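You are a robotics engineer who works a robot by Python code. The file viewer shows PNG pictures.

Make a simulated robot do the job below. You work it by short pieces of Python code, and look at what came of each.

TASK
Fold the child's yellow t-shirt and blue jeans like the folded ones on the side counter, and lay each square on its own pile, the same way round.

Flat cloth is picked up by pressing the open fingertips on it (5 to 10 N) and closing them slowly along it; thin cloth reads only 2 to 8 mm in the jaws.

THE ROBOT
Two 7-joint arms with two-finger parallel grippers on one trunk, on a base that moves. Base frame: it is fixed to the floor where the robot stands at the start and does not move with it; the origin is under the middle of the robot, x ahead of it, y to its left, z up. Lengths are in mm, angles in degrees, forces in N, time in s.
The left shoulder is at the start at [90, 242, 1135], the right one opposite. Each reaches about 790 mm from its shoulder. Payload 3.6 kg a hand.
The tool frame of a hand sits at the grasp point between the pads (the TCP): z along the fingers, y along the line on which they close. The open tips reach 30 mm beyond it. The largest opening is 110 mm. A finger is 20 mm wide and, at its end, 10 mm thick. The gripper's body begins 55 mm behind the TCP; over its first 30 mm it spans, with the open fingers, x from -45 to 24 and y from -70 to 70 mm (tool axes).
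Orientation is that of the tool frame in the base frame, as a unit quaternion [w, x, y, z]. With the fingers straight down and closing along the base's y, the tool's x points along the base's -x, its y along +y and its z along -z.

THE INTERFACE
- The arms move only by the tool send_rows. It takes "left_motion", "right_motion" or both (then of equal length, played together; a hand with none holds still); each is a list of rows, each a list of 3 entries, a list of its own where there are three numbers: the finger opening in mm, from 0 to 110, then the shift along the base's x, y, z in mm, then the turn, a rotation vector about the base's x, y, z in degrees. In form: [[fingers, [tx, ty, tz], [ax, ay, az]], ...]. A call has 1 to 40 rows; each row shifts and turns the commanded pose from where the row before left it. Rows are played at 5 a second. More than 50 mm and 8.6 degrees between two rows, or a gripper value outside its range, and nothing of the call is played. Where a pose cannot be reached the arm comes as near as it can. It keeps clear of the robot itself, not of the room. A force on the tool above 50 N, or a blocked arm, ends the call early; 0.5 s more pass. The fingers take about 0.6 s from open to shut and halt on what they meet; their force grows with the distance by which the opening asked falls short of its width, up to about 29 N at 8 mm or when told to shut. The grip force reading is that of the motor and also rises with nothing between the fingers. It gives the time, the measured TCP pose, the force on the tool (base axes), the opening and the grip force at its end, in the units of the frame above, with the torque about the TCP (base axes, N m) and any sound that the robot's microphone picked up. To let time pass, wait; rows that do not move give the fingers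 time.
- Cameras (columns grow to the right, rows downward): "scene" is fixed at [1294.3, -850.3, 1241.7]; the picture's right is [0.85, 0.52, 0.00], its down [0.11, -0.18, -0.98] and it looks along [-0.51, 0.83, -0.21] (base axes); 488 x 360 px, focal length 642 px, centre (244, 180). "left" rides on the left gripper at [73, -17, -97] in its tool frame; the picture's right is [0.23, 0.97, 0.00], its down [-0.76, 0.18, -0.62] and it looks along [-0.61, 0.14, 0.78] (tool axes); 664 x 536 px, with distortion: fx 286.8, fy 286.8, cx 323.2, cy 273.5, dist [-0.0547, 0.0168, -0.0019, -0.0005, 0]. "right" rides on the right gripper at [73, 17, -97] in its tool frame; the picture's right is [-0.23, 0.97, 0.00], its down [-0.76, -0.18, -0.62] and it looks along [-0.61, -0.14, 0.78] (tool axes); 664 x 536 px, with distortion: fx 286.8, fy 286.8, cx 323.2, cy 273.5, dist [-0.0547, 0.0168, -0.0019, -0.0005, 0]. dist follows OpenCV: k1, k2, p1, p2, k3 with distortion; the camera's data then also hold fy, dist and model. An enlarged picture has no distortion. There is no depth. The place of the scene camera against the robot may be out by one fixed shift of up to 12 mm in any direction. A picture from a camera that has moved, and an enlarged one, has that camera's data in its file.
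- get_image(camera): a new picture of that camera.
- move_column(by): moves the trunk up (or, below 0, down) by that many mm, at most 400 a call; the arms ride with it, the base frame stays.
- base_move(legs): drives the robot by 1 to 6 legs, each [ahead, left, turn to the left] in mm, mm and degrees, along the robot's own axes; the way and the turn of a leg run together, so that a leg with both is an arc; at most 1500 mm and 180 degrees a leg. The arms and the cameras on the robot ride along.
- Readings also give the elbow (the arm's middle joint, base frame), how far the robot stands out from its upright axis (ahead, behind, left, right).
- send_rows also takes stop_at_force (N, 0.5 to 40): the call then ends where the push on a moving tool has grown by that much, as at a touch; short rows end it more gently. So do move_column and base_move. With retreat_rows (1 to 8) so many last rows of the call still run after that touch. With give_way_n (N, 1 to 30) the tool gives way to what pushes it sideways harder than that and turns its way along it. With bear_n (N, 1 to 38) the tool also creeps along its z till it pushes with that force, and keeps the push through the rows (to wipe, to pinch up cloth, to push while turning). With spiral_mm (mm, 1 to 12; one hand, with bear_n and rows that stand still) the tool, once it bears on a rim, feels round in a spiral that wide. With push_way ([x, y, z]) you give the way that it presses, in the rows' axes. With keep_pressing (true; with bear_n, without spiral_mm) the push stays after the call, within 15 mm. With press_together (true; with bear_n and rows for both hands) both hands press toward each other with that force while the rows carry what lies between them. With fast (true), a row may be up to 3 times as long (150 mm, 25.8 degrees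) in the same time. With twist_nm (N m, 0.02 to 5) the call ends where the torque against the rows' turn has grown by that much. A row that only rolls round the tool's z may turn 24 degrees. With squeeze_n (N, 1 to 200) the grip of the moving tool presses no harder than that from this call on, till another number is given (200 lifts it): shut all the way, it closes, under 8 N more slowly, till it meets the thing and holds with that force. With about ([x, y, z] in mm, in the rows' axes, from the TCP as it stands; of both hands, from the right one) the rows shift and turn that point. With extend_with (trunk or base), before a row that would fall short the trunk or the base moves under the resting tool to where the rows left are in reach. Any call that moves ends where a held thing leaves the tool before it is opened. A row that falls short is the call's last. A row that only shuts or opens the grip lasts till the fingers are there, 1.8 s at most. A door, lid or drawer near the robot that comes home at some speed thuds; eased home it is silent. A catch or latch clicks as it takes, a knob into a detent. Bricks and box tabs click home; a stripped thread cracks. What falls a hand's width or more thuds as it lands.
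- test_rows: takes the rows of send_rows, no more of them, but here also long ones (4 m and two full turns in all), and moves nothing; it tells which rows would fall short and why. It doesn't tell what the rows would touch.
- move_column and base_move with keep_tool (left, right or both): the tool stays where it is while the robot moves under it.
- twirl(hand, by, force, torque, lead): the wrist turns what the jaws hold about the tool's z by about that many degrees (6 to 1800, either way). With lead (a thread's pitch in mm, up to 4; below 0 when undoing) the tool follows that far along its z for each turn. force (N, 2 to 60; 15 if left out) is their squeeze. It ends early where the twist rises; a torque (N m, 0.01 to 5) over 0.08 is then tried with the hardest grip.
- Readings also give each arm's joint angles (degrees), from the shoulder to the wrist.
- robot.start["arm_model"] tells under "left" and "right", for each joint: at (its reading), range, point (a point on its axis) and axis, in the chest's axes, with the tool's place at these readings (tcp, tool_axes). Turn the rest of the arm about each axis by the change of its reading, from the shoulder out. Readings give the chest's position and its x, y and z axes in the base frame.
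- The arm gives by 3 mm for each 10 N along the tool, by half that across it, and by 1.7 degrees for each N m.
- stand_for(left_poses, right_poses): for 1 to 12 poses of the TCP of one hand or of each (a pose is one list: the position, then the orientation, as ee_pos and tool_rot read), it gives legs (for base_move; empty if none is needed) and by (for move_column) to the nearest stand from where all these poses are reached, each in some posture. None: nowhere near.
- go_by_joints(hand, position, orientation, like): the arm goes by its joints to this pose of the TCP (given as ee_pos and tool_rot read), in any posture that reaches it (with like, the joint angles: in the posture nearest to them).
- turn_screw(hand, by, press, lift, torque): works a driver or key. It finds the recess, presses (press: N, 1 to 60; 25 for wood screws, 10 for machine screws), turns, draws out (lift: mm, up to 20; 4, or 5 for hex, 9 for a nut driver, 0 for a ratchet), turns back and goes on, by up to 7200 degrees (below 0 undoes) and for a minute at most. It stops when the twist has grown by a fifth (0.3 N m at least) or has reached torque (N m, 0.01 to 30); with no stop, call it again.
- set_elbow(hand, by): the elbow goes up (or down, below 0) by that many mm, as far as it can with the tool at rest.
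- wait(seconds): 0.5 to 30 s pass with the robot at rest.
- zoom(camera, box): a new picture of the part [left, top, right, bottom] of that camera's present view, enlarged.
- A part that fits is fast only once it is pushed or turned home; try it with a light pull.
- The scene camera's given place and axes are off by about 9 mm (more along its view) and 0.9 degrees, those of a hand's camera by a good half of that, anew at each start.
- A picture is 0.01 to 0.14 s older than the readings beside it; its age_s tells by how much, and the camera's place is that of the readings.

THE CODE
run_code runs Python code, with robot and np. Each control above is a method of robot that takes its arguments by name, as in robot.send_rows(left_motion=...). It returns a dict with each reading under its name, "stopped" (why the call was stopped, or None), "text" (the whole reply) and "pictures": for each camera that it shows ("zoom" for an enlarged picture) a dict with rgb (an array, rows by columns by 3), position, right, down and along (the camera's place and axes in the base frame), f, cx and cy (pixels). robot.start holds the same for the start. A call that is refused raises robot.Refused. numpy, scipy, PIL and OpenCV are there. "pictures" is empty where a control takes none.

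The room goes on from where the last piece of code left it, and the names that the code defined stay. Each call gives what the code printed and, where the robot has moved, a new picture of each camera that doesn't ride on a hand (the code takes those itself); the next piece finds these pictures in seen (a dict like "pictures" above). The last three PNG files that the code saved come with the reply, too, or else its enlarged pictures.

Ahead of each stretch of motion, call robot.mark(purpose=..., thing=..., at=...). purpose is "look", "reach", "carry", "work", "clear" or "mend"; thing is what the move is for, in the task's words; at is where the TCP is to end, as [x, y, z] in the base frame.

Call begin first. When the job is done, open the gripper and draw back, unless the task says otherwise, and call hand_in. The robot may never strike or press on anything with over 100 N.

Request:
begin()

```text
The code runs in /workdir/runs/start0.
time: 0.0
left_ee_pos: [514.4, 245.4, 971.8]
left_tool_rot: [0.002, -0.003, 1.0, 0.002]
left_contact_force: [0.0, 0.0, 0.0]
left_wrist_torque: [0.0, 0.0, 0.0]
left_opening: 109.9
left_gripper_force: 0.0
left_joint angles: [95.0, 47.9, -76.6, 101.7, 130.4, -123.6, 96.4]
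left_elbow: [319.0, 453.9, 1116.0]
right_ee_pos: [405.7, -75.3, 1051.6]
right_tool_rot: [-0.003, 0.0, 1.0, -0.003]
right_contact_force: [0.0, 0.0, 0.0]
right_wrist_torque: [0.0, 0.0, 0.0]
right_opening: 109.9
right_gripper_force: 0.1
right_joint angles: [124.5, 27.4, -95.0, 114.6, -101.8, 105.6, -127.7]
right_elbow: [356.9, -360.1, 1246.9]
trunk travel left (down, up): [-251.0, 512.0]
robot x, y, heading: [-0.2, 0.7, -0.3]
stands out: [570.0, 270.0, 520.0, 420.0]
chest position: [70.5, 0.1, 1138.3]
chest axes: [[0.9808, 0.0, -0.195], [0.0, 1.0, -0.0001], [0.195, 0.0001, 0.9808]]
at 0 s; pictures: scene
```

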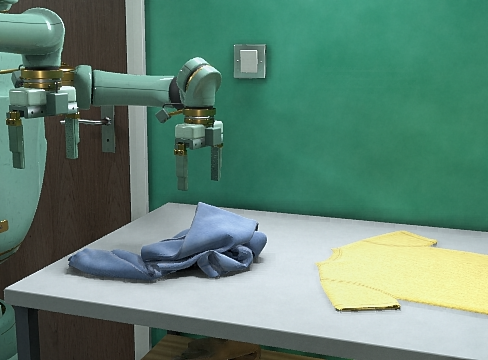

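```python
from PIL import Image
import json
print(robot.start.keys())
print({k:v for k,v in robot.start.items() if k not in ('pictures',)})
def save(p,name):
    Image.fromarray(p['rgb']).save(name)
for c in ['left','right']:
    r=robot.get_image(camera=c)
    p=r['pictures'][c]
    print({k:v for k,v in p.items() if k!='rgb'})
    save(p,c+'.png')
print({k:v for k,v in robot.start['pictures']['scene'].items() if k!='rgb'})
```

```text
dict_keys(['stopped', 'text', 'time', 'left_ee_pos', 'left_tool_rot', 'left_contact_force', 'left_wrist_torque', 'left_opening', 'left_gripper_force', 'left_joint angles', 'left_elbow', 'right_ee_pos', 'right_tool_rot', 'right_contact_force', 'right_wrist_torque', 'right_opening', 'right_gripper_force', 'right_joint angles', 'right_elbow', 'trunk travel left (down, up)', 'robot x, y, heading', 'stands out', 'chest position', 'chest axes', 'pictures', 'arm_model'])
{'stopped': None, 'text': 'time: 0.0\nleft_ee_pos: [514.4, 245.4, 971.8]\nleft_tool_rot: [0.002, -0.003, 1.0, 0.002]\nleft_contact_force: [0.0, 0.0, 0.0]\nleft_wrist_torque: [0.0, 0.0, 0.0]\nleft_opening: 109.9\nleft_gripper_force: 0.0\nleft_joint angles: [95.0, 47.9, -76.6, 101.7, 130.4, -123.6, 96.4]\nleft_elbow: [319.0, 453.9, 1116.0]\nright_ee_pos: [405.7, -75.3, 1051.6]\nright_tool_rot: [-0.003, 0.0, 1.0, -0.003]\nright_contact_force: [0.0, 0.0, 0.0]\nright_wrist_torque: [0.0, 0.0, 0.0]\nright_opening: 109.9\nright_gripper_force: 0.1\nright_joint angles: [124.5, 27.4, -95.0, 114.6, -101.8, 105.6, -127.7]\nright_elbow: [356.9, -360.1, 1246.9]\ntrunk travel left (down, up): [-251.0, 512.0]\nrobot x, y, heading: [-0.2, 0.7, -0.3]\nstands out: [570.0, 270.0, 520.0, 420.0]\nchest position: [70.5, 0.1, 1138.3]\nchest axes: [[0.9808, 0.0, -0.195], [0.0, 1.0, -0.0001], [0.195, 0.0001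, 0.9808]]', 'time': 0.0, 'left_ee_pos': [514.4, 245.4, 971.8], 'left_tool_rot': [0.002, -0.003, 1.0, 0.002], 'left_contact_force': [0.0, 0.0, 0.0], 'left_wrist_torque': [0.0, 0.0, 0.0], 'left_opening': 109.9, 'left_gripper_force': 0.0, 'left_joint angles': [95.0, 47.9, -76.6, 101.7, 130.4, -123.6, 96.4], 'left_elbow': [319.0, 453.9, 1116.0], 'right_ee_pos': [405.7, -75.3, 1051.6], 'right_tool_rot': [-0.003, 0.0, 1.0, -0.003], 'right_contact_force': [0.0, 0.0, 0.0], 'right_wrist_torque': [0.0, 0.0, 0.0], 'right_opening': 109.9, 'right_gripper_force': 0.1, 'right_joint angles': [124.5, 27.4, -95.0, 114.6, -101.8, 105.6, -127.7], 'right_elbow': [356.9, -360.1, 1246.9], 'trunk travel left (down, up)': [-251.0, 512.0], 'robot x, y, heading': [-0.2, 0.7, -0.3], 'stands out': [570.0, 270.0, 520.0, 420.0], 'chest position': [70.5, 0.1, 1138.3], 'chest axes': [[0.9808, 0.0, -0.195], [0.0, 1.0, -0.0001], [0.195, 0.0001, 0.9808]], 'arm_model': {'left': {'at': [94.99, 47.91, -76.58, 101.66, 130.4, -123.62, 96.38], 'range': [[-66.0, 170.0], [-23.0, 147.0], [-147.0, 147.0], [2.0, 144.0], [-164.0, 164.0], [-164.0, 164.0], [-172.0, 172.0]], 'point': [[19.3, 173.6, 0.2], [19.3, 241.6, 0.2], [81.8, 311.1, 5.7], [248.0, 454.2, 27.1], [321.8, 398.8, 56.0], [429.3, 244.4, 110.2], [440.2, 244.6, 56.2]], 'axis': [[0.0, -1.0, -0.0001], [-0.0877, -0.0001, 0.9962], [-0.6677, -0.7421, -0.0588], [0.2569, -0.1555, -0.9539], [-0.5493, 0.7886, -0.2765], [-0.9433, 0.0893, 0.3198], [-0.1983, -0.0037, 0.9801]], 'slides': [False, False, False, False, False, False, False], 'tcp': [467.0, 245.1, -76.1], 'tool_axes': [[-0.9801, -0.0058, -0.1983], [-0.0064, 1.0, 0.0025], [0.1983, 0.0037, -0.9801]]}, 'right': {'at': [124.53, 27.42, -95.01, 114.61, -101.85, 105.6, -127.67], 'range': [[-66.0, 170.0], [-23.0, 147.0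], [-147.0, 147.0], [2.0, 144.0], [-164.0, 164.0], [-164.0, 164.0], [-172.0, 172.0]], 'point': [[19.3, -173.8, 0.2], [19.3, -241.8, 0.1], [87.7, -284.9, 47.3], [259.8, -359.7, 162.7], [292.1, -269.4, 174.9], [308.6, -74.4, 167.4], [319.0, -74.7, 113.4]], 'axis': [[0.0, -1.0, -0.0001], [0.5673, 0.0001, -0.8235], [0.731, -0.4606, 0.5035], [-0.5321, 0.0774, 0.8432], [0.0841, 0.9957, -0.0383], [-0.5774, 0.5271, -0.6235], [0.1895, -0.005, -0.9819]], 'slides': [False, False, False, False, False, False, False], 'tcp': [344.6, -75.4, -19.2], 'tool_axes': [[-0.9819, 0.0007, -0.1895], [0.0016, 1.0, -0.0048], [0.1895, -0.005, -0.9819]]}}}
{'position': array([ 441.3,  227.6, 1069.6]), 'right': array([-0.2321,  0.9727,  0.0041]), 'down': array([0.759 , 0.1785, 0.6261]), 'along': array([ 0.6083,  0.1484, -0.7797]), 'f': 286.8, 'cx': 323.2, 'cy': 273.5, 'fy': 286.8, 'dist': array([-0.0547,  0.0168, -0.0019, -0.0005,  0.    ]), 'model': 'radial', 'age_s': 0.076}
{'position': array([ 332.9,  -57.3, 1149.2]), 'right': array([ 0.2289,  0.9735, -0.0055]), 'down': array([ 0.7651, -0.1764,  0.6193]), 'along': array([ 0.6018, -0.146 , -0.7852]), 'f': 286.8, 'cx': 323.2, 'cy': 273.5, 'fy': 286.8, 'dist': array([-0.0547,  0.0168, -0.0019, -0.0005,  0.    ]), 'model': 'radial', 'age_s': 0.077}
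{'position': array([1294.3, -850.3, 1241.7]), 'right': array([0.8535, 0.521 , 0.    ]), 'down': array([ 0.1104, -0.1809, -0.9773]), 'along': array([-0.5092,  0.8342, -0.2119]), 'f': 642.5, 'cx': 244.0, 'cy': 180.0, 'age_s': 0.096}
at 0 s; pictures: left.png, right.png
```

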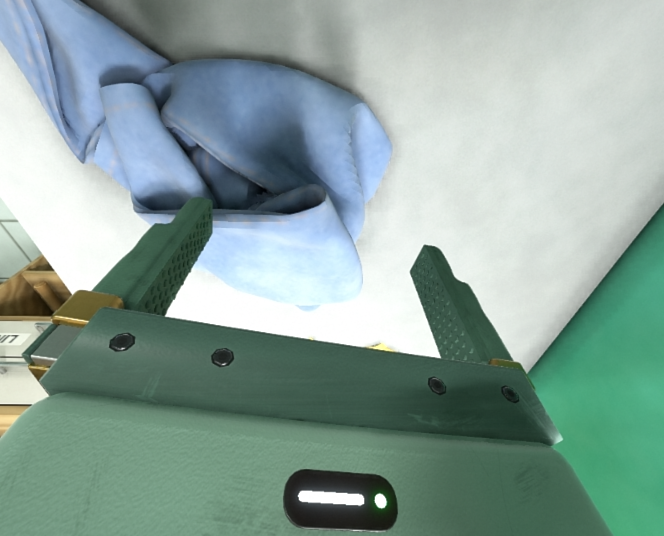

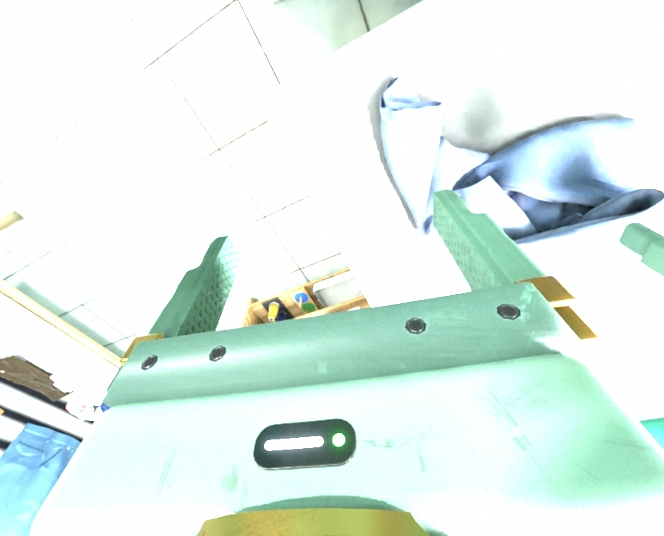

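```python
def zoom(c,box,name):
    r=robot.zoom(camera=c,box=box)
    p=r['pictures']['zoom']
    print({k:v for k,v in p.items() if k!='rgb'},p['rgb'].shape)
    save(p,name);return p
z1=zoom('scene',[40,170,300,330],'z1.png')
z2=zoom('scene',[280,190,488,345],'z2.png')
z3=zoom('right',[0,320,220,536],'z3.png')
```

```text
{'position': array([1294.3, -850.3, 1241.7]), 'right': array([0.8535, 0.521 , 0.    ]), 'down': array([ 0.1104, -0.1809, -0.9773]), 'along': array([-0.5092,  0.8342, -0.2119]), 'f': 1205.9, 'cx': 382.9, 'cy': 48.6, 'age_s': 0.096} (360, 488, 3)
{'position': array([1294.3, -850.3, 1241.7]), 'right': array([0.8535, 0.521 , 0.    ]), 'down': array([ 0.1104, -0.1809, -0.9773]), 'along': array([-0.5092,  0.8342, -0.2119]), 'f': 1492.2, 'cx': -78.7, 'cy': -23.2, 'age_s': 0.096} (360, 488, 3)
{'position': array([ 332.9,  -57.3, 1149.2]), 'right': array([ 0.2289,  0.9735, -0.0055]), 'down': array([ 0.7651, -0.1764,  0.6193]), 'along': array([ 0.6018, -0.146 , -0.7852]), 'f': 670.5, 'cx': 841.5, 'cy': -109.9, 'age_s': 0.077} (536, 664, 3)
at 0 s; pictures: z1.png, z2.png, z3.png
```

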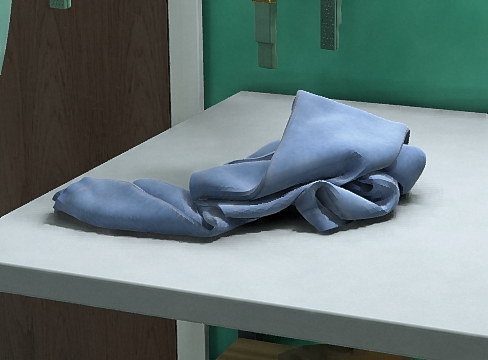

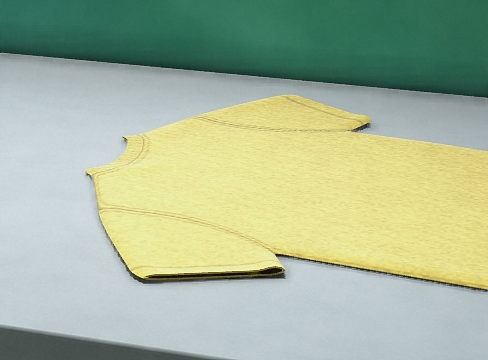

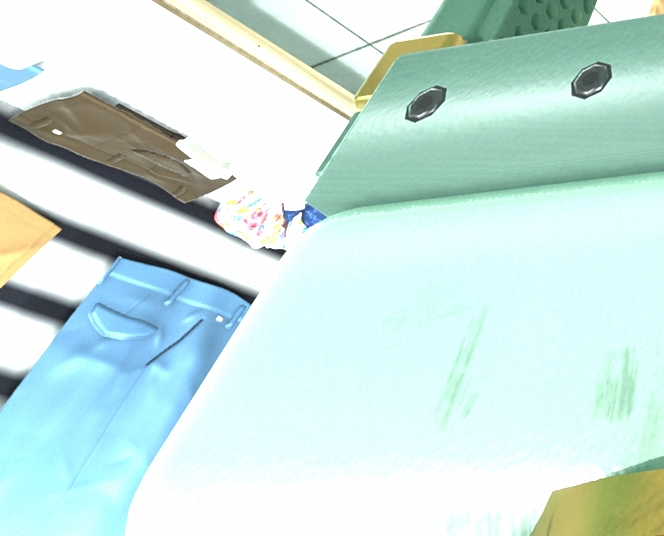

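```python
import cv2
from scipy.spatial.transform import Rotation as R
def proj(p,P):
    P=np.asarray(P,float); d=P-p['position']
    z=d@p['along']; x=(d@p['right'])/z; y=(d@p['down'])/z
    if 'dist' in p and p['dist'] is not None:
        k1,k2,p1,p2,k3=p['dist']; r2=x*x+y*y
        s=1+k1*r2+k2*r2*r2+k3*r2**3
        x,y=x*s+2*p1*x*y+p2*(r2+2*x*x), y*s+p1*(r2+2*y*y)+2*p2*x*y
    u=p['f']*x+p['cx']; v=p.get('fy',p['f'])*y+p['cy']
    u=np.where(z>0,u,-1e4); v=np.where(z>0,v,-1e4)
    return np.stack([u,v],-1)
def ray(p,uv):
    uv=np.asarray(uv,float)
    x=(uv[...,0]-p['cx'])/p['f']; y=(uv[...,1]-p['cy'])/p.get('fy',p['f'])
    if 'dist' in p and p['dist'] is not None:
        k1,k2,p1,p2,k3=p['dist']; x0,y0=x.copy(),y.copy()
        for _ in range(30):
            r2=x*x+y*y; s=1+k1*r2+k2*r2*r2+k3*r2**3
            x=(x0-(2*p1*x*y+p2*(r2+2*x*x)))/s; y=(y0-(p1*(r2+2*y*y)+2*p2*x*y))/s
    d=p['along']+x[...,None]*p['right']+y[...,None]*p['down']
    return d/np.linalg.norm(d,axis=-1,keepdims=True)
def onz(p,uv,z):
    d=ray(p,uv); t=(z-p['position'][2])/d[...,2]
    return p['position']+t[...,None]*d
def tri(obs):
    A=np.zeros((3,3));b=np.zeros(3)
    for p,uv in obs:
        d=ray(p,uv);M=np.eye(3)-np.outer(d,d);A+=M;b+=M@p['position']
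    X=np.linalg.solve(A,b)
    return X.round(1),[round(float(np.linalg.norm(np.cross(X-p['position'],ray(p,uv)))),1) for p,uv in obs]
def ortho(p,z,xr,yr,s=1.0,grid=100,name=None):
    # picture: right = +x, up = +y
    xs=np.arange(xr[0],xr[1],1/s); ys=np.arange(yr[1],yr[0],-1/s)
    X,Y=np.meshgrid(xs,ys); uv=proj(p,np.stack([X,Y,np.full_like(X,z)],-1)).astype(np.float32)
    im=cv2.remap(p['rgb'],uv[...,0],uv[...,1],cv2.INTER_CUBIC)
    im=np.ascontiguousarray(im)
    if grid:
        ov=im.copy()
        for gx in range(int(np.ceil(xr[0]/grid))*grid,int(xr[1]),grid):
            c=int(round((gx-xr[0])*s)); cv2.line(ov,(c,0),(c,im.shape[0]),(255,0,0),1); cv2.putText(im,str(gx),(c+2,12),0,0.4,(255,0,0),1);cv2.putText(ov,str(gx),(c+2,12),0,0.4,(255,0,0),1)
        for gy in range(int(np.ceil(yr[0]/grid))*grid,int(yr[1]),grid):
            c=int(round((yr[1]-gy)*s)); cv2.line(ov,(0,c),(im.shape[1],c),(255,0,0),1); cv2.putText(im,str(gy),(2,c-2),0,0.4,(255,0,0),1);cv2.putText(ov,str(gy),(2,c-2),0,0.4,(255,0,0),1)
        im=cv2.addWeighted(im,0.7,ov,0.3,0)
    if name: Image.fromarray(im).save(name)
    return im
def virt(p,yaw,pitch,f=400,W=800,H=600,name=None):
    a=np.radians(yaw);b=np.radians(pitch)
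    al=np.array([np.cos(a)*np.cos(b),np.sin(a)*np.cos(b),np.sin(b)]);ri=np.array([np.sin(a),-np.cos(a),0]);dn=np.cross(al,ri)
    U,V=np.meshgrid(np.arange(W),np.arange(H))
    D=al+((U-W/2)/f)[...,None]*ri+((V-H/2)/f)[...,None]*dn
    uv=proj(p,p['position']+D*1000).astype(np.float32)
    im=cv2.remap(p['rgb'],uv[...,0],uv[...,1],cv2.INTER_CUBIC)
    if name: Image.fromarray(im).save(name)
    return dict(rgb=im,position=p['position'],right=ri,down=dn,along=al,f=f,cx=W/2,cy=H/2)
def img(c): return robot.get_image(camera=c)['pictures'][c]
S0=img('scene');L0=img('left');R0=img('right')
v=virt(R0,-60,-35,name='v1.png')
v=virt(L0,0,-50,f=300,name='v2.png')
print(tri([(S0,(199,202)),(L0,(330,195))]))
print(tri([(S0,(70,257)),(R0,(392,80))]))
for z in (700,750,800):
    print(z,onz(S0,[(4,290),(168,203),(370,360),(487,233)],z).round())
    print(onz(L0,[(0,200),(68,290),(530,372),(663,205)],z).round())
```

```text
(array([510.4, 248.8, 901.4]), [0.8, 0.8])
(array([369.2,   1.7, 823.2]), [1.7, 1.7])
700 [[ 139.   19.  700.]
 [ -36.  831.  700.]
 [ 948.  138.  700.]
 [ 966. 1032.  700.]]
[[ 706. -178.  700.]
 [ 872. -137.  700.]
 [ 912.  853.  700.]
 [ 494.  749.  700.]]
750 [[245. -61. 750.]
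 [ 87. 675. 750.]
 [980.  46. 750.]
 [996. 858. 750.]]
[[ 670. -123.  750.]
 [ 814.  -88.  750.]
 [ 849.  768.  750.]
 [ 487.  679.  750.]]
800 [[ 352. -141.  800.]
 [ 210.  520.  800.]
 [1012.  -45.  800.]
 [1027.  684.  800.]]
[[634. -68. 800.]
 [755. -39. 800.]
 [785. 684. 800.]
 [480. 608. 800.]]
at 0 s; pictures: v1.png, v2.png
```

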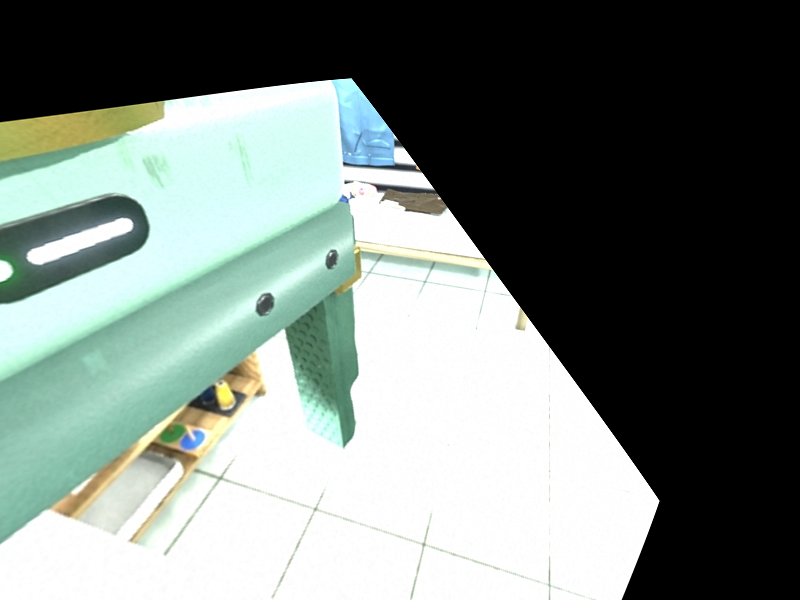

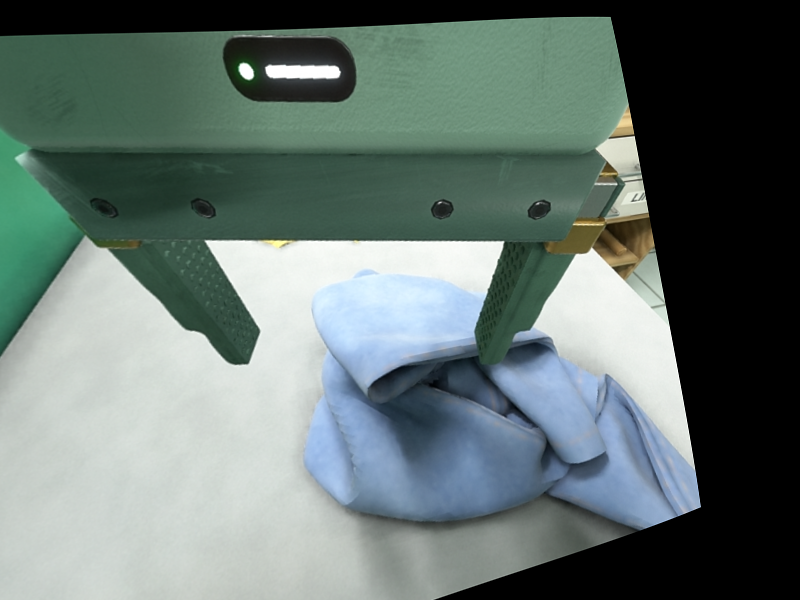

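```python
RD=R.from_matrix(np.diag([-1.,1,-1]))
def ori(yaw=0,pitch=0,roll=0):
    return R.from_euler('z',yaw,degrees=True)*R.from_euler('y',-pitch,degrees=True)*R.from_euler('x',roll,degrees=True)*RD
def q2R(q): return R.from_quat([q[1],q[2],q[3],q[0]])
def R2q(r):
    q=r.as_quat(); return [float(q[3]),float(q[0]),float(q[1]),float(q[2])]
ST=dict(robot.start)
def upd(r):
    for k,v in r.items():
        if k not in('pictures',): ST[k]=v
    return r
def pose(h): return np.array(ST[h+'_ee_pos'],float),q2R(ST[h+'_tool_rot'])
GR={'left':110,'right':110}
def show(r=None):
    r=r or ST
    print('t',r.get('time'),'stopped',r.get('stopped'))
    for h in('left','right'):
        if h+'_ee_pos' in r:
            m=q2R(r[h+'_tool_rot']).as_matrix()
            print(h,r[h+'_ee_pos'],'z',m[:,2].round(2),'y',m[:,1].round(2),'F',r[h+'_contact_force'],'op',r[h+'_opening'],'gf',r[h+'_gripper_force'],'J',r[h+'_joint angles'],'elb',r[h+'_elbow'])
    print('base',r.get('robot x, y, heading'),'trunk',r.get('trunk travel left (down, up)'),'chest',r.get('chest position'),'out',r.get('stands out'))
def seg_n(p0,r0,p1,r1,v=40,w=7.5):
    return max(1,int(np.ceil(np.linalg.norm(p1-p0)/v)),int(np.ceil(np.degrees((r1*r0.inv()).magnitude())/w)))
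def plan(ways,v=40,w=7.5,start=None):
    # ways: {hand:[(pos,rot,grip),...]} equal lengths
    hs=list(ways); cur={h:(start[h] if start else (*pose(h),GR[h])) for h in hs}; rows={h:[] for h in hs}
    for i in range(len(ways[hs[0]])):
        tg={}
        for h in hs:
            p,r,g=ways[h][i][:3]
            tg[h]=(cur[h][0] if p is None else np.array(p,float),cur[h][1] if r is None else r,cur[h][2] if g is None else g)
        n=max(seg_n(cur[h][0],cur[h][1],tg[h][0],tg[h][1],v,w) for h in hs)
        for h in hs:
            if len(ways[h][i])>3: n=max(n,ways[h][i][3])
        for h in hs:
            dp=(tg[h][0]-cur[h][0])/n; dr=(tg[h][1]*cur[h][1].inv()).as_rotvec(degrees=True)/n
            for k in range(n):
                g=cur[h][2]+(tg[h][2]-cur[h][2])*(k+1)/n
                rows[h].append([float(g),[float(a) for a in dp],[float(a) for a in dr]])
            cur[h]=tg[h]
    return rows
def test(ways,**k):
    rows=plan(ways,**k)
    r=robot.test_rows(**{h+'_motion':rows[h] for h in rows}); print(r['text']); return r
def send(rows,quiet=False,**kw):
    n=len(next(iter(rows.values())))
    for a in range(0,n,40):
        r=upd(robot.send_rows(**{h+'_motion':rows[h][a:a+40] for h in rows},**kw))
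        for h in rows: GR[h]=rows[h][a:a+40][-1][0]
        if r['stopped']: break
    if not quiet:
        show(r)
        extra=[l for l in r['text'].split('\n') if not any(l.startswith(s) for s in('time','left_','right_','trunk','robot x','stands','chest'))]
        if extra: print('>>',extra)
    return r
def go(ways,v=40,w=7.5,**kw): return send(plan(ways,v,w),**kw)
W={'left':[([470,240,1250],ori(0,30),110)],'right':[([400,-260,1250],ori(-50,45),110)]}
test(W)
```

```text
every row is in reach
at 0 s; pictures: scene
```

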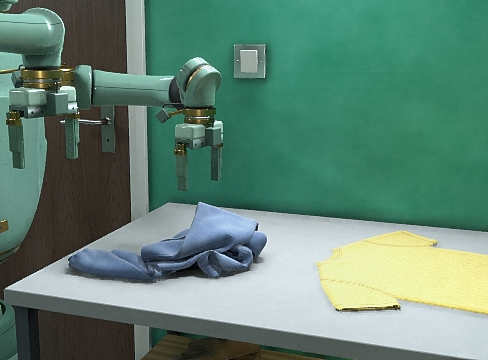

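```python
robot.mark(purpose='look',thing='side counter and the clothes on the table',at=[470,240,1250])
go(W)
L1=img('left');R1=img('right')
Image.fromarray(L1['rgb'][::-1,::-1]).save('l.png');Image.fromarray(R1['rgb'][::-1,::-1]).save('r.png')
```

```text
t 2.3 stopped None
left [470.0, 239.5, 1250.3] z [ 0.5   0.   -0.87] y [-0.  1.  0.] F [-0.7, -0.3, 0.1] op 109.9 gf 0.0 J [133.2, 49.7, -73.8, 108.1, 147.5, -135.4, 110.3] elb [273.9, 462.0, 1260.1]
right [399.9, -260.1, 1250.2] z [ 0.46 -0.54 -0.71] y [0.76 0.64 0.  ] F [0.7, 0.4, -0.1] op 109.9 gf 0.1 J [169.9, 39.9, -113.7, 121.2, -129.2, 139.4, -121.0] elb [193.9, -421.0, 1369.0]
base [-0.2, 0.7, -0.3] trunk [-251.0, 512.0] chest [70.2, 0.1, 1138.3] out [490.0, 270.0, 530.0, 490.0]
>> ["left joints allow a turn about the tool's z of: [300.0, -90.0]", "right joints allow a turn about the tool's z of: [310.0, -50.0]"]
at 2 s; pictures: scene, l.png, r.png
```

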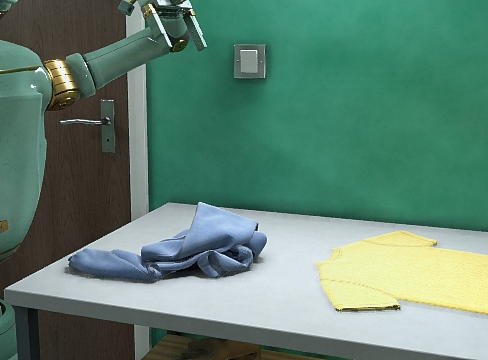

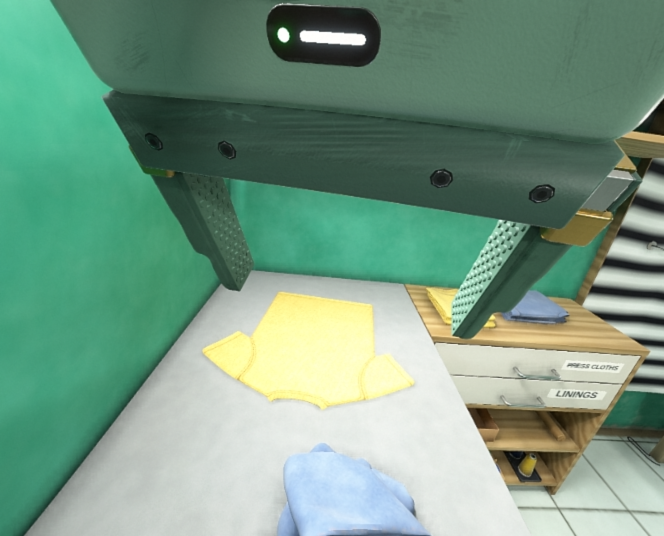

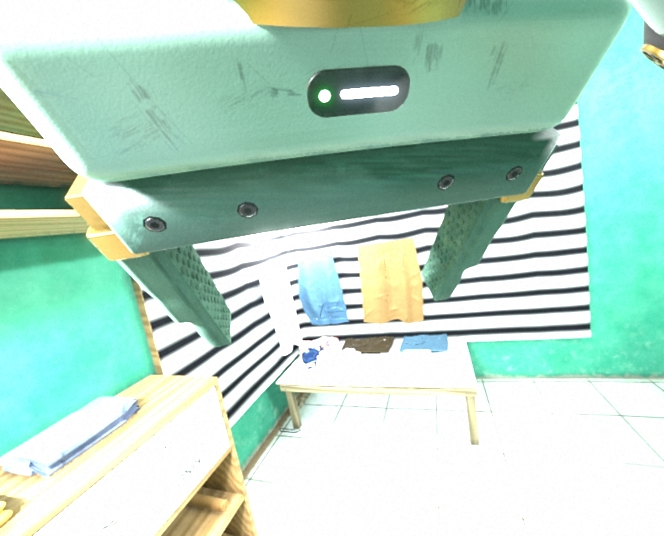

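```python
def flip(p):
    q=dict(p);H,Wd=p['rgb'].shape[:2]
    q['rgb']=np.ascontiguousarray(p['rgb'][::-1,::-1]);q['right']=-p['right'];q['down']=-p['down'];q['cx']=Wd-1-p['cx'];q['cy']=H-1-p['cy']
    if 'dist' in p and p['dist'] is not None:
        d=np.array(p['dist'],float);d[2:4]*=-1;q['dist']=d
    return q
def fimg(c,name=None):
    p=flip(img(c))
    if name: save(p,name)
    return p
def fzoom(c,box,name=None):
    l,t,r,b=box
    p=flip(robot.zoom(camera=c,box=[664-r,536-b,664-l,536-t])['pictures']['zoom'])
    if name: save(p,name)
    return p
L1=flip(L1);R1=flip(R1)
Z1=fzoom('left',[410,240,600,390],'z1.png')
Z2=fzoom('left',[190,250,430,440],'z2.png')
Z3=fzoom('right',[0,360,200,536],'z3.png')
```

```text
at 2 s; pictures: z1.png, z2.png, z3.png
```

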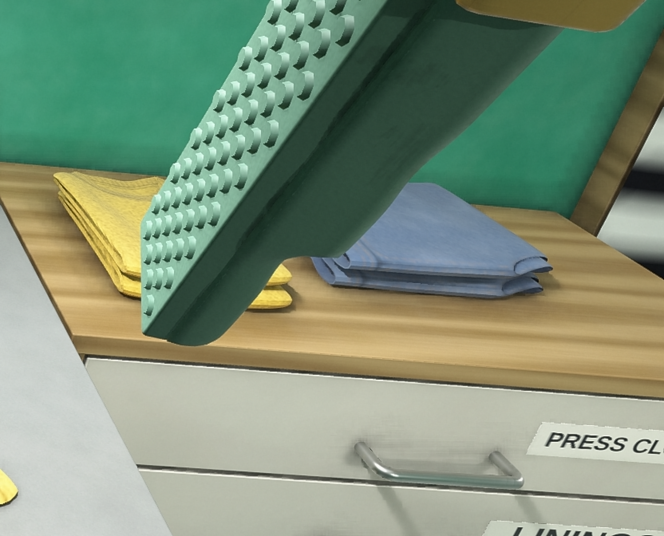

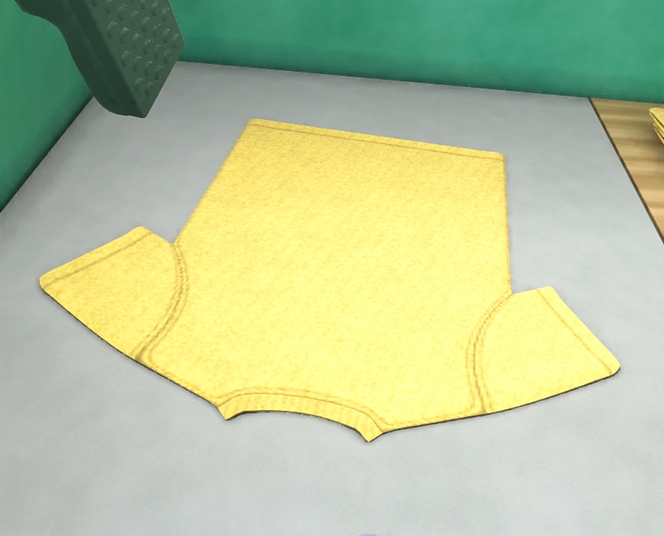

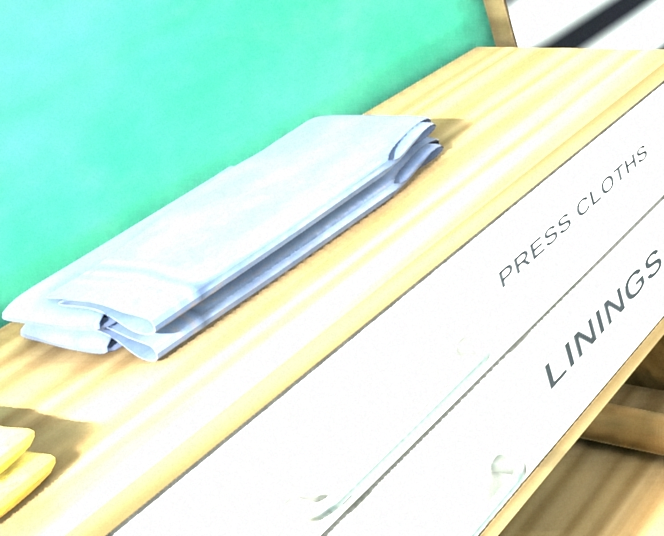

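```python
S1=img('scene')
# shirt features: scene zoom z2 vs left zoom Z2
print(tri([(z2,(86,173)),(Z2,(369,442))]))
print(tri([(z2,(123,137)),(Z2,(226,420))]))
print(tri([(z2,(135,277)),(Z2,(620,370))]))
print(tri([(z2,(284,270)),(Z2,(551,287))]))
print(tri([(z2,(294,95)),(Z2,(40,282))]))
print(tri([(z2,(370,120)),(Z2,(142,227))]))
print('counter',tri([(Z1,(553,211)),(Z3,(475,48))]))
print('jeans',tri([(Z1,(552,268)),(Z3,(436,125))]))
print('ctr',tri([(L1,(648,350)),(R1,(217,377))]))
a=ortho(L1,785,(100,1900),(-900,1000),s=0.55,name='o1.png')
b=ortho(S1,785,(100,1300),(-300,900),s=0.7,name='o2.png')
```

```text
(array([773.5, 286.1, 799.2]), [4.1, 4.1])
(array([760.5, 394.2, 799.6]), [4.0, 4.0])
(array([902.8,  95.8, 802.6]), [4.8, 4.8])
(array([991.4, 159.9, 804.2]), [4.0, 4.0])
(array([852.5, 615.1, 797.4]), [2.1, 2.1])
(array([944.9, 567.5, 801.5]), [5.5, 5.5])
counter (array([1715.7, -670. ,  767.9]), [4.7, 4.7])
jeans (array([1435.1, -510.6,  809.1]), [4.8, 4.8])
ctr (array([1370.4, -766.4,  759.2]), [4.9, 4.9])
at 2 s; pictures: o1.png, o2.png
```

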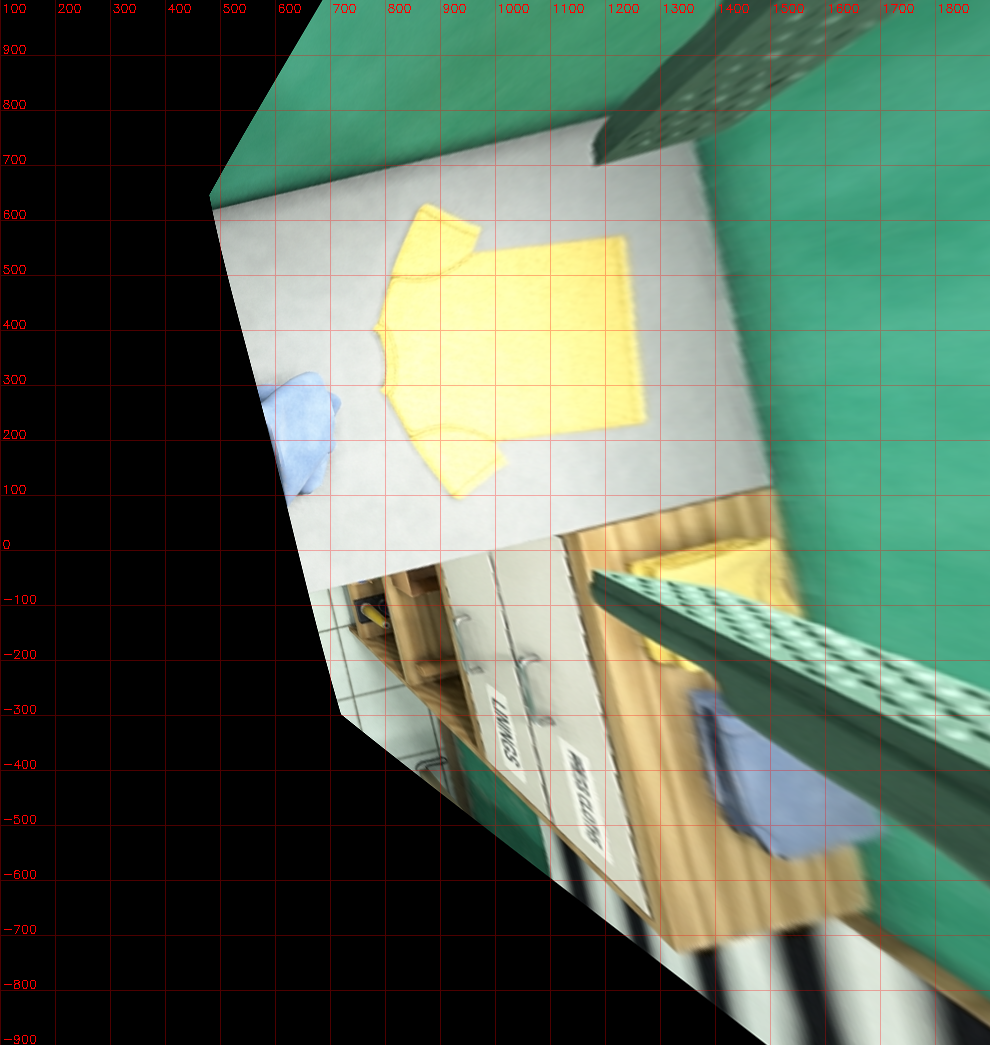

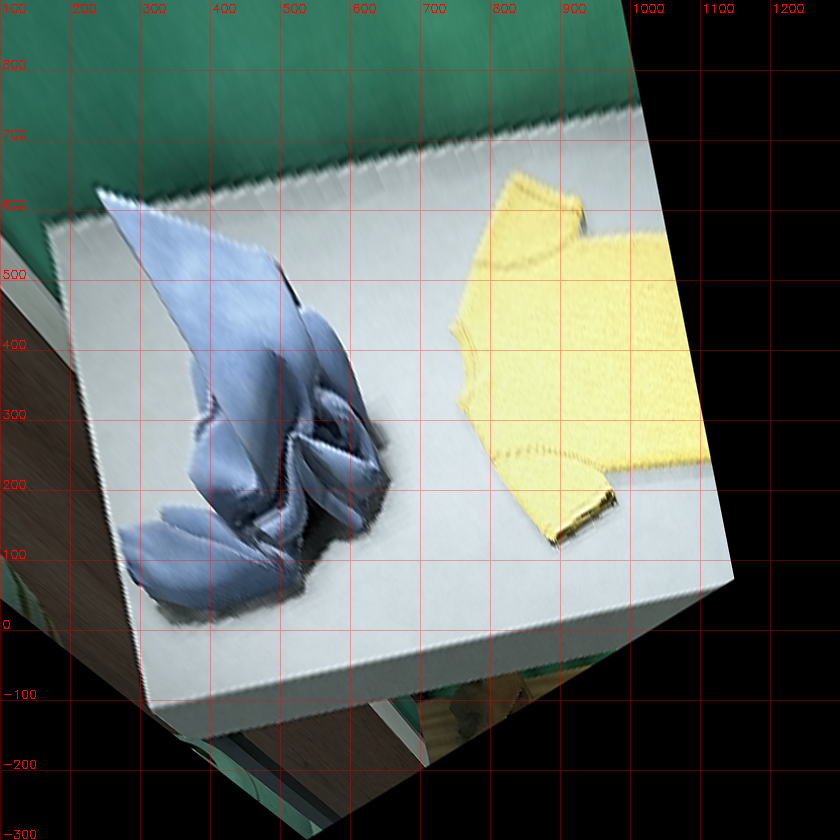

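```python
a=ortho(R0,0,(-600,2000),(-2000,600),s=0.3,grid=200,name='o1.png')
b=ortho(R1,0,(-600,2400),(-2400,600),s=0.3,grid=200,name='o2.png')
zz=zoom('scene',[0,270,320,360],'z1.png')
for z in (790,797):
    print(onz(L1,[(256,270),(404,284),(530,535),(25,535),(220,283)],z).round())
    print(onz(S1,[(4,289),(168,203),(370,342),(487,233)],z).round())
```

```text
{'position': array([1294.3, -850.3, 1241.7]), 'right': array([0.8535, 0.521 , 0.    ]), 'down': array([ 0.1104, -0.1809, -0.9773]), 'along': array([-0.5092,  0.8342, -0.2119]), 'f': 979.8, 'cx': 372.1, 'cy': 85.5, 'age_s': 0.07} (360, 488, 3)
[[1356.  722.  790.]
 [1489.  116.  790.]
 [ 657.  -73.  790.]
 [ 485.  613.  790.]
 [1198.  786.  790.]]
[[ 326. -122.  790.]
 [ 185.  551.  790.]
 [ 985.   28.  790.]
 [1021.  719.  790.]]
[[1342.  715.  797.]
 [1474.  117.  797.]
 [ 653.  -69.  797.]
 [ 483.  608.  797.]
 [1186.  778.  797.]]
[[ 341. -133.  797.]
 [ 202.  530.  797.]
 [ 990.   14.  797.]
 [1025.  695.  797.]]
at 2 s; pictures: o1.png, o2.png, z1.png
```

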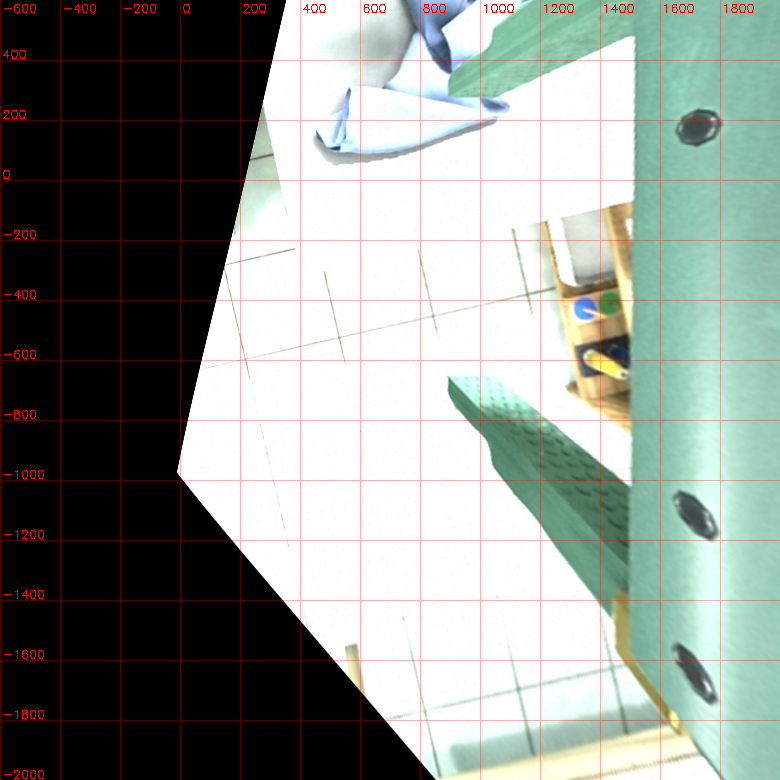

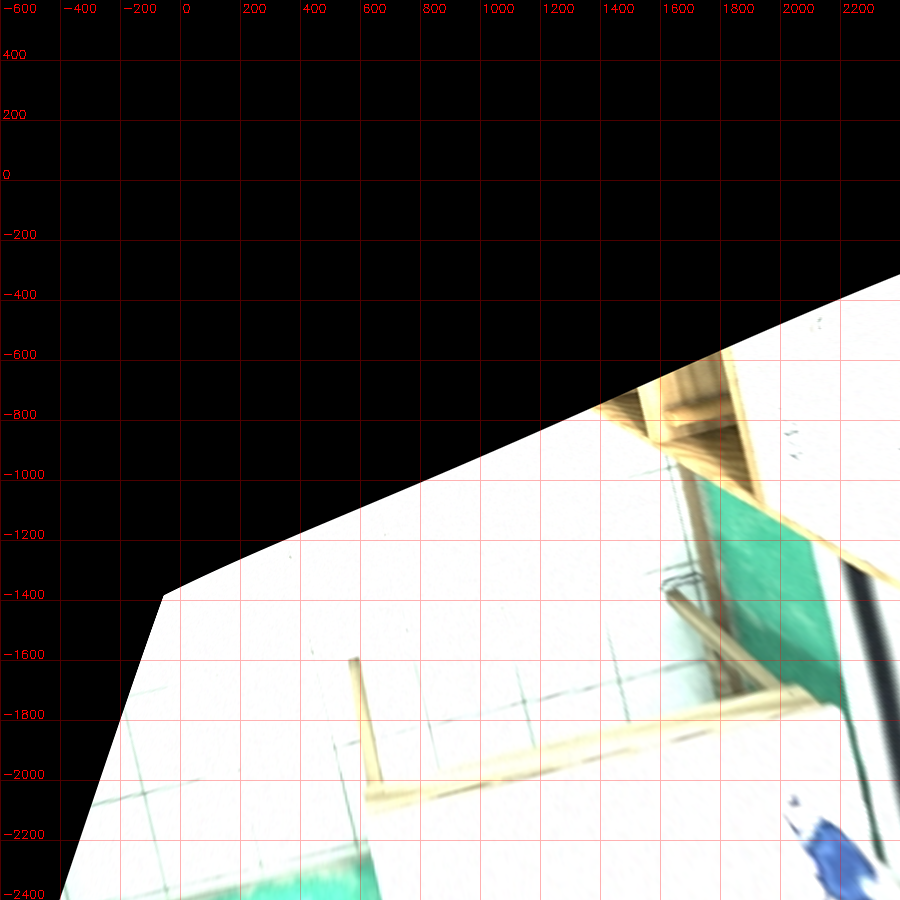

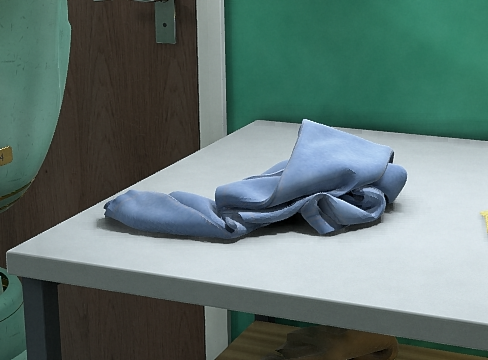

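```python
T0=np.array([338.,-140.,0]);TH=12.8
RT=R.from_euler('z',TH,degrees=True)
def t2b(p): return T0+RT.apply(np.asarray(p,float))
def b2t(p): return RT.inv().apply(np.asarray(p,float)-T0)
def camT(p):
    q=dict(p);q['position']=b2t(p['position'])
    for k in('right','down','along'): q[k]=RT.inv().apply(p[k])
    return q
W={'left':[([430,130,1090],ori(-10,22),110)],'right':[([430,-380,1090],ori(25,25),110)]}
test(W)
print(b2t([[773,286,0],[760,394,0],[1255,238,0],[1222,560,0],[903,96,0],[852,615,0],[1370,-766,0],[1715,-670,0]]).round())
print(b2t([0,0,0]))
# torso front from the scene picture, on the plane y=0
for uv in [(52,95),(46,150),(38,215),(15,255),(12,320),(15,350)]:
    d=ray(S1,uv);t=(0-S1['position'][1])/d[1];print(uv,(S1['position']+t*d).round())
for z in (830,):
  for pos in ([700,0,z],[900,0,z],[900,-300,600],[1000,-300,900]):
    r=robot.stand_for(right_poses=[list(pos)+R2q(ori())]);print(pos,r['text'])
```

```text
right hand would fall short: row 9, 10, 11 (row 9: joint 7 at its end (1 is at the shoulder); short by 15.0 mm and 6.0 degrees; another posture of the arm reaches the last pose; with extend_with the robot looks for a place from which the rows are in reach)
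[[ 519.  319.    0.]
 [ 530.  427.    0.]
 [ 978.  165.    0.]
 [1017.  487.    0.]
 [ 603.  105.    0.]
 [ 668.  622.    0.]
 [ 868. -839.    0.]
 [1225. -822.    0.]]
[-298.58369209  211.4043018     0.        ]
(52, 95) [ 351.   -0. 1142.]
(46, 150) [ 325.    0. 1034.]
(38, 215) [289.   0. 899.]
(15, 255) [209.   0. 800.]
(12, 320) [182.   0. 646.]
(15, 350) [184.   0. 576.]
[700, 0, 830] legs: [[0.0, 0.0, 30.0]]
by: -200.0
[900, 0, 830] legs: [[675.0, -150.0, 0.0]]
by: 100.0
[900, -300, 600] legs: [[600.0, -300.0, 0.0]]
by: 0.0
[1000, -300, 900] legs: [[600.0, -300.0, 0.0]]
by: 0.0
at 2 s; pictures: scene
```

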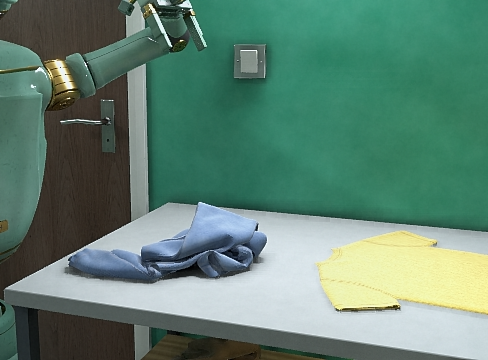

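```python
W={'left':[([430,130,1090],ori(-12,22),110)],'right':[([470,-360,1090],ori(5,25),110)]}
test(W)
def base_pose():
    x,y,h=ST['robot x, y, heading'];return np.array([x,y,0.]),h
def leg_to(p0,h0,p1,h1):
    # arc leg from pose0 to pose1 (constant twist)
    d=R.from_euler('z',-h0,degrees=True).apply(np.array(p1,float)-p0);a=np.radians(h1-h0)
    if abs(a)<1e-6: return [float(d[0]),float(d[1]),0.]
    V=np.array([[np.sin(a)/a,-(1-np.cos(a))/a],[(1-np.cos(a))/a,np.sin(a)/a]])
    s=np.linalg.solve(V,d[:2]);return [float(s[0]),float(s[1]),float(h1-h0)]
p0,h0=base_pose()
pa=t2b([-320,-260,0]);pb=t2b([-100,-430,0]);pc=t2b([420,-420,0])
legs=[leg_to(p0,h0,pa,6),leg_to(pa,6,pb,12.8),leg_to(pb,12.8,pc,12.8)]
print(pa,pb,pc,legs)
```

```text
every row is in reach
[  83.554816   -464.43435136    0.        ] [ 335.75091855 -581.46907211    0.        ] [ 840.61309781 -456.51235981    0.        ] [[60.55460343818788, -468.95965192892817, 6.3], [229.82970809281753, -156.74534561676128, 6.800000000000001], [519.9999999999999, 9.999999999999911, 0.0]]
at 2 s; pictures: scene
```

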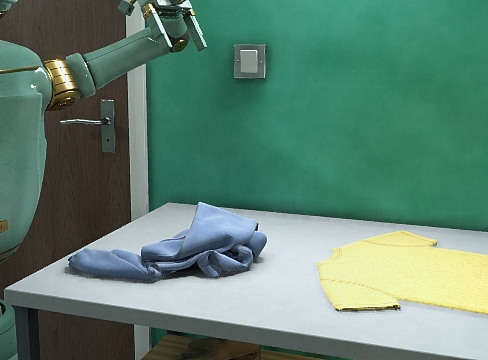

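```python
robot.mark(purpose='look',thing='folded ones on the side counter',at=[float(a) for a in t2b([850,-290,1090])])
go(W,quiet=True)
L2=fimg('left','l0.png')
pa=t2b([-370,-260,0]);pb=t2b([-120,-440,0]);pc=t2b([420,-420,0])
legs=[leg_to(p0,h0,pa,6),leg_to(pa,6,pb,12.8),leg_to(pb,12.8,pc,12.8)]
r=upd(robot.base_move(legs=legs));show(r);print(r['text'][-300:])
L3=fimg('left','l.png');R3=fimg('right','r.png')
```

```text
t 17.7 stopped None
left [1235.4, -226.6, 1089.9] z [ 0.37  0.01 -0.93] y [-0.02  1.   -0.  ] F [-0.6, -0.1, 0.3] op 109.9 gf 0.0 J [112.1, 40.5, -73.3, 127.8, 131.8, -121.6, 117.0] elb [1078.8, 38.2, 1191.0]
right [1386.3, -694.5, 1089.1] z [ 0.41  0.13 -0.9 ] y [-0.31  0.95  0.  ] F [0.3, 0.2, -0.2] op 109.9 gf 0.2 J [140.3, 77.4, -107.9, 120.6, -118.9, 100.2, -172.8] elb [1133.0, -939.0, 1186.8]
base [842.9, -447.8, 13.3] trunk [-251.0, 512.0] chest [914.9, -435.1, 1137.8] out [500.0, 310.0, 490.0, 610.0]

right_elbow: [1133.0, -939.0, 1186.8]
trunk travel left (down, up): [-251.0, 512.0]
robot x, y, heading: [842.9, -447.8, 13.3]
stands out: [500.0, 310.0, 490.0, 610.0]
chest position: [914.9, -435.1, 1137.8]
chest axes: [[0.9547, 0.2238, -0.1962], [-0.2282, 0.9736, 0.0001], [0.191, 0.0447, 0.9806]]
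at 18 s; pictures: scene, l0.png, l.png, r.png
```

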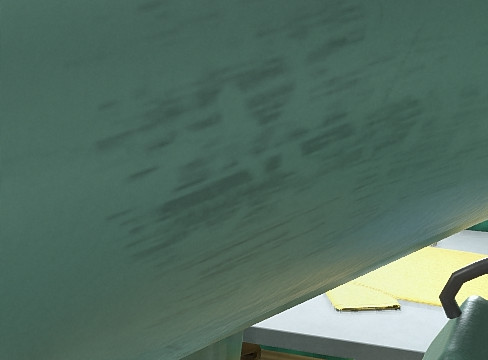

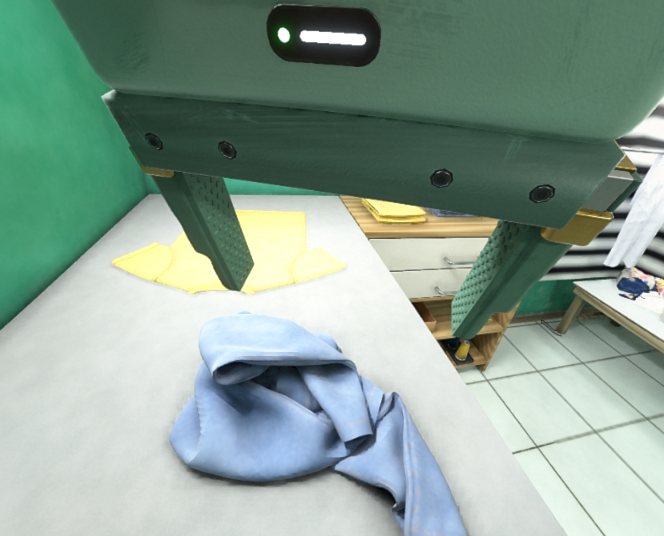

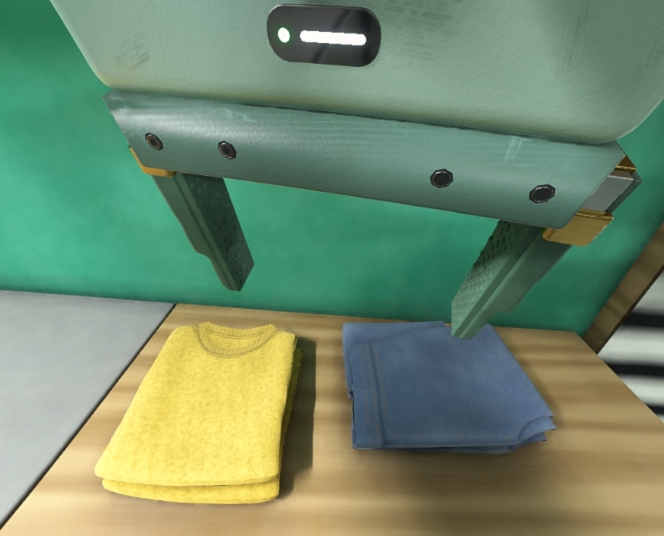

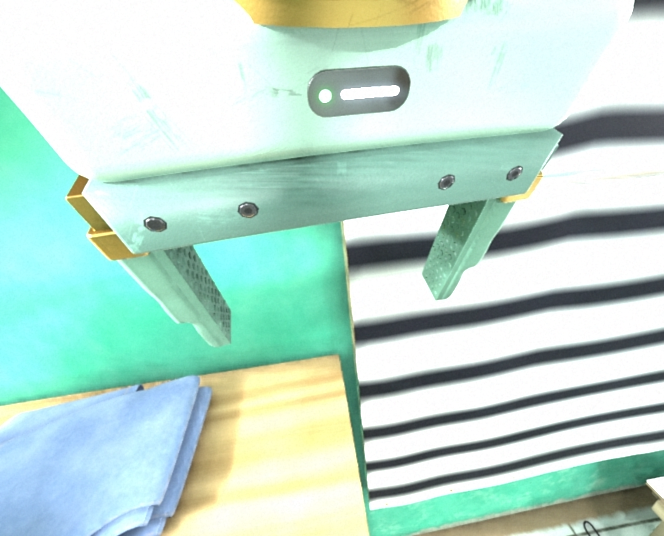

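```python
ZY=fzoom('left',[70,305,330,520],'z1.png')
ZB=fzoom('left',[325,295,575,480],'z2.png')
ZR=fzoom('right',[0,350,230,536],'z3.png')
```

```text
at 18 s; pictures: z1.png, z2.png, z3.png
```

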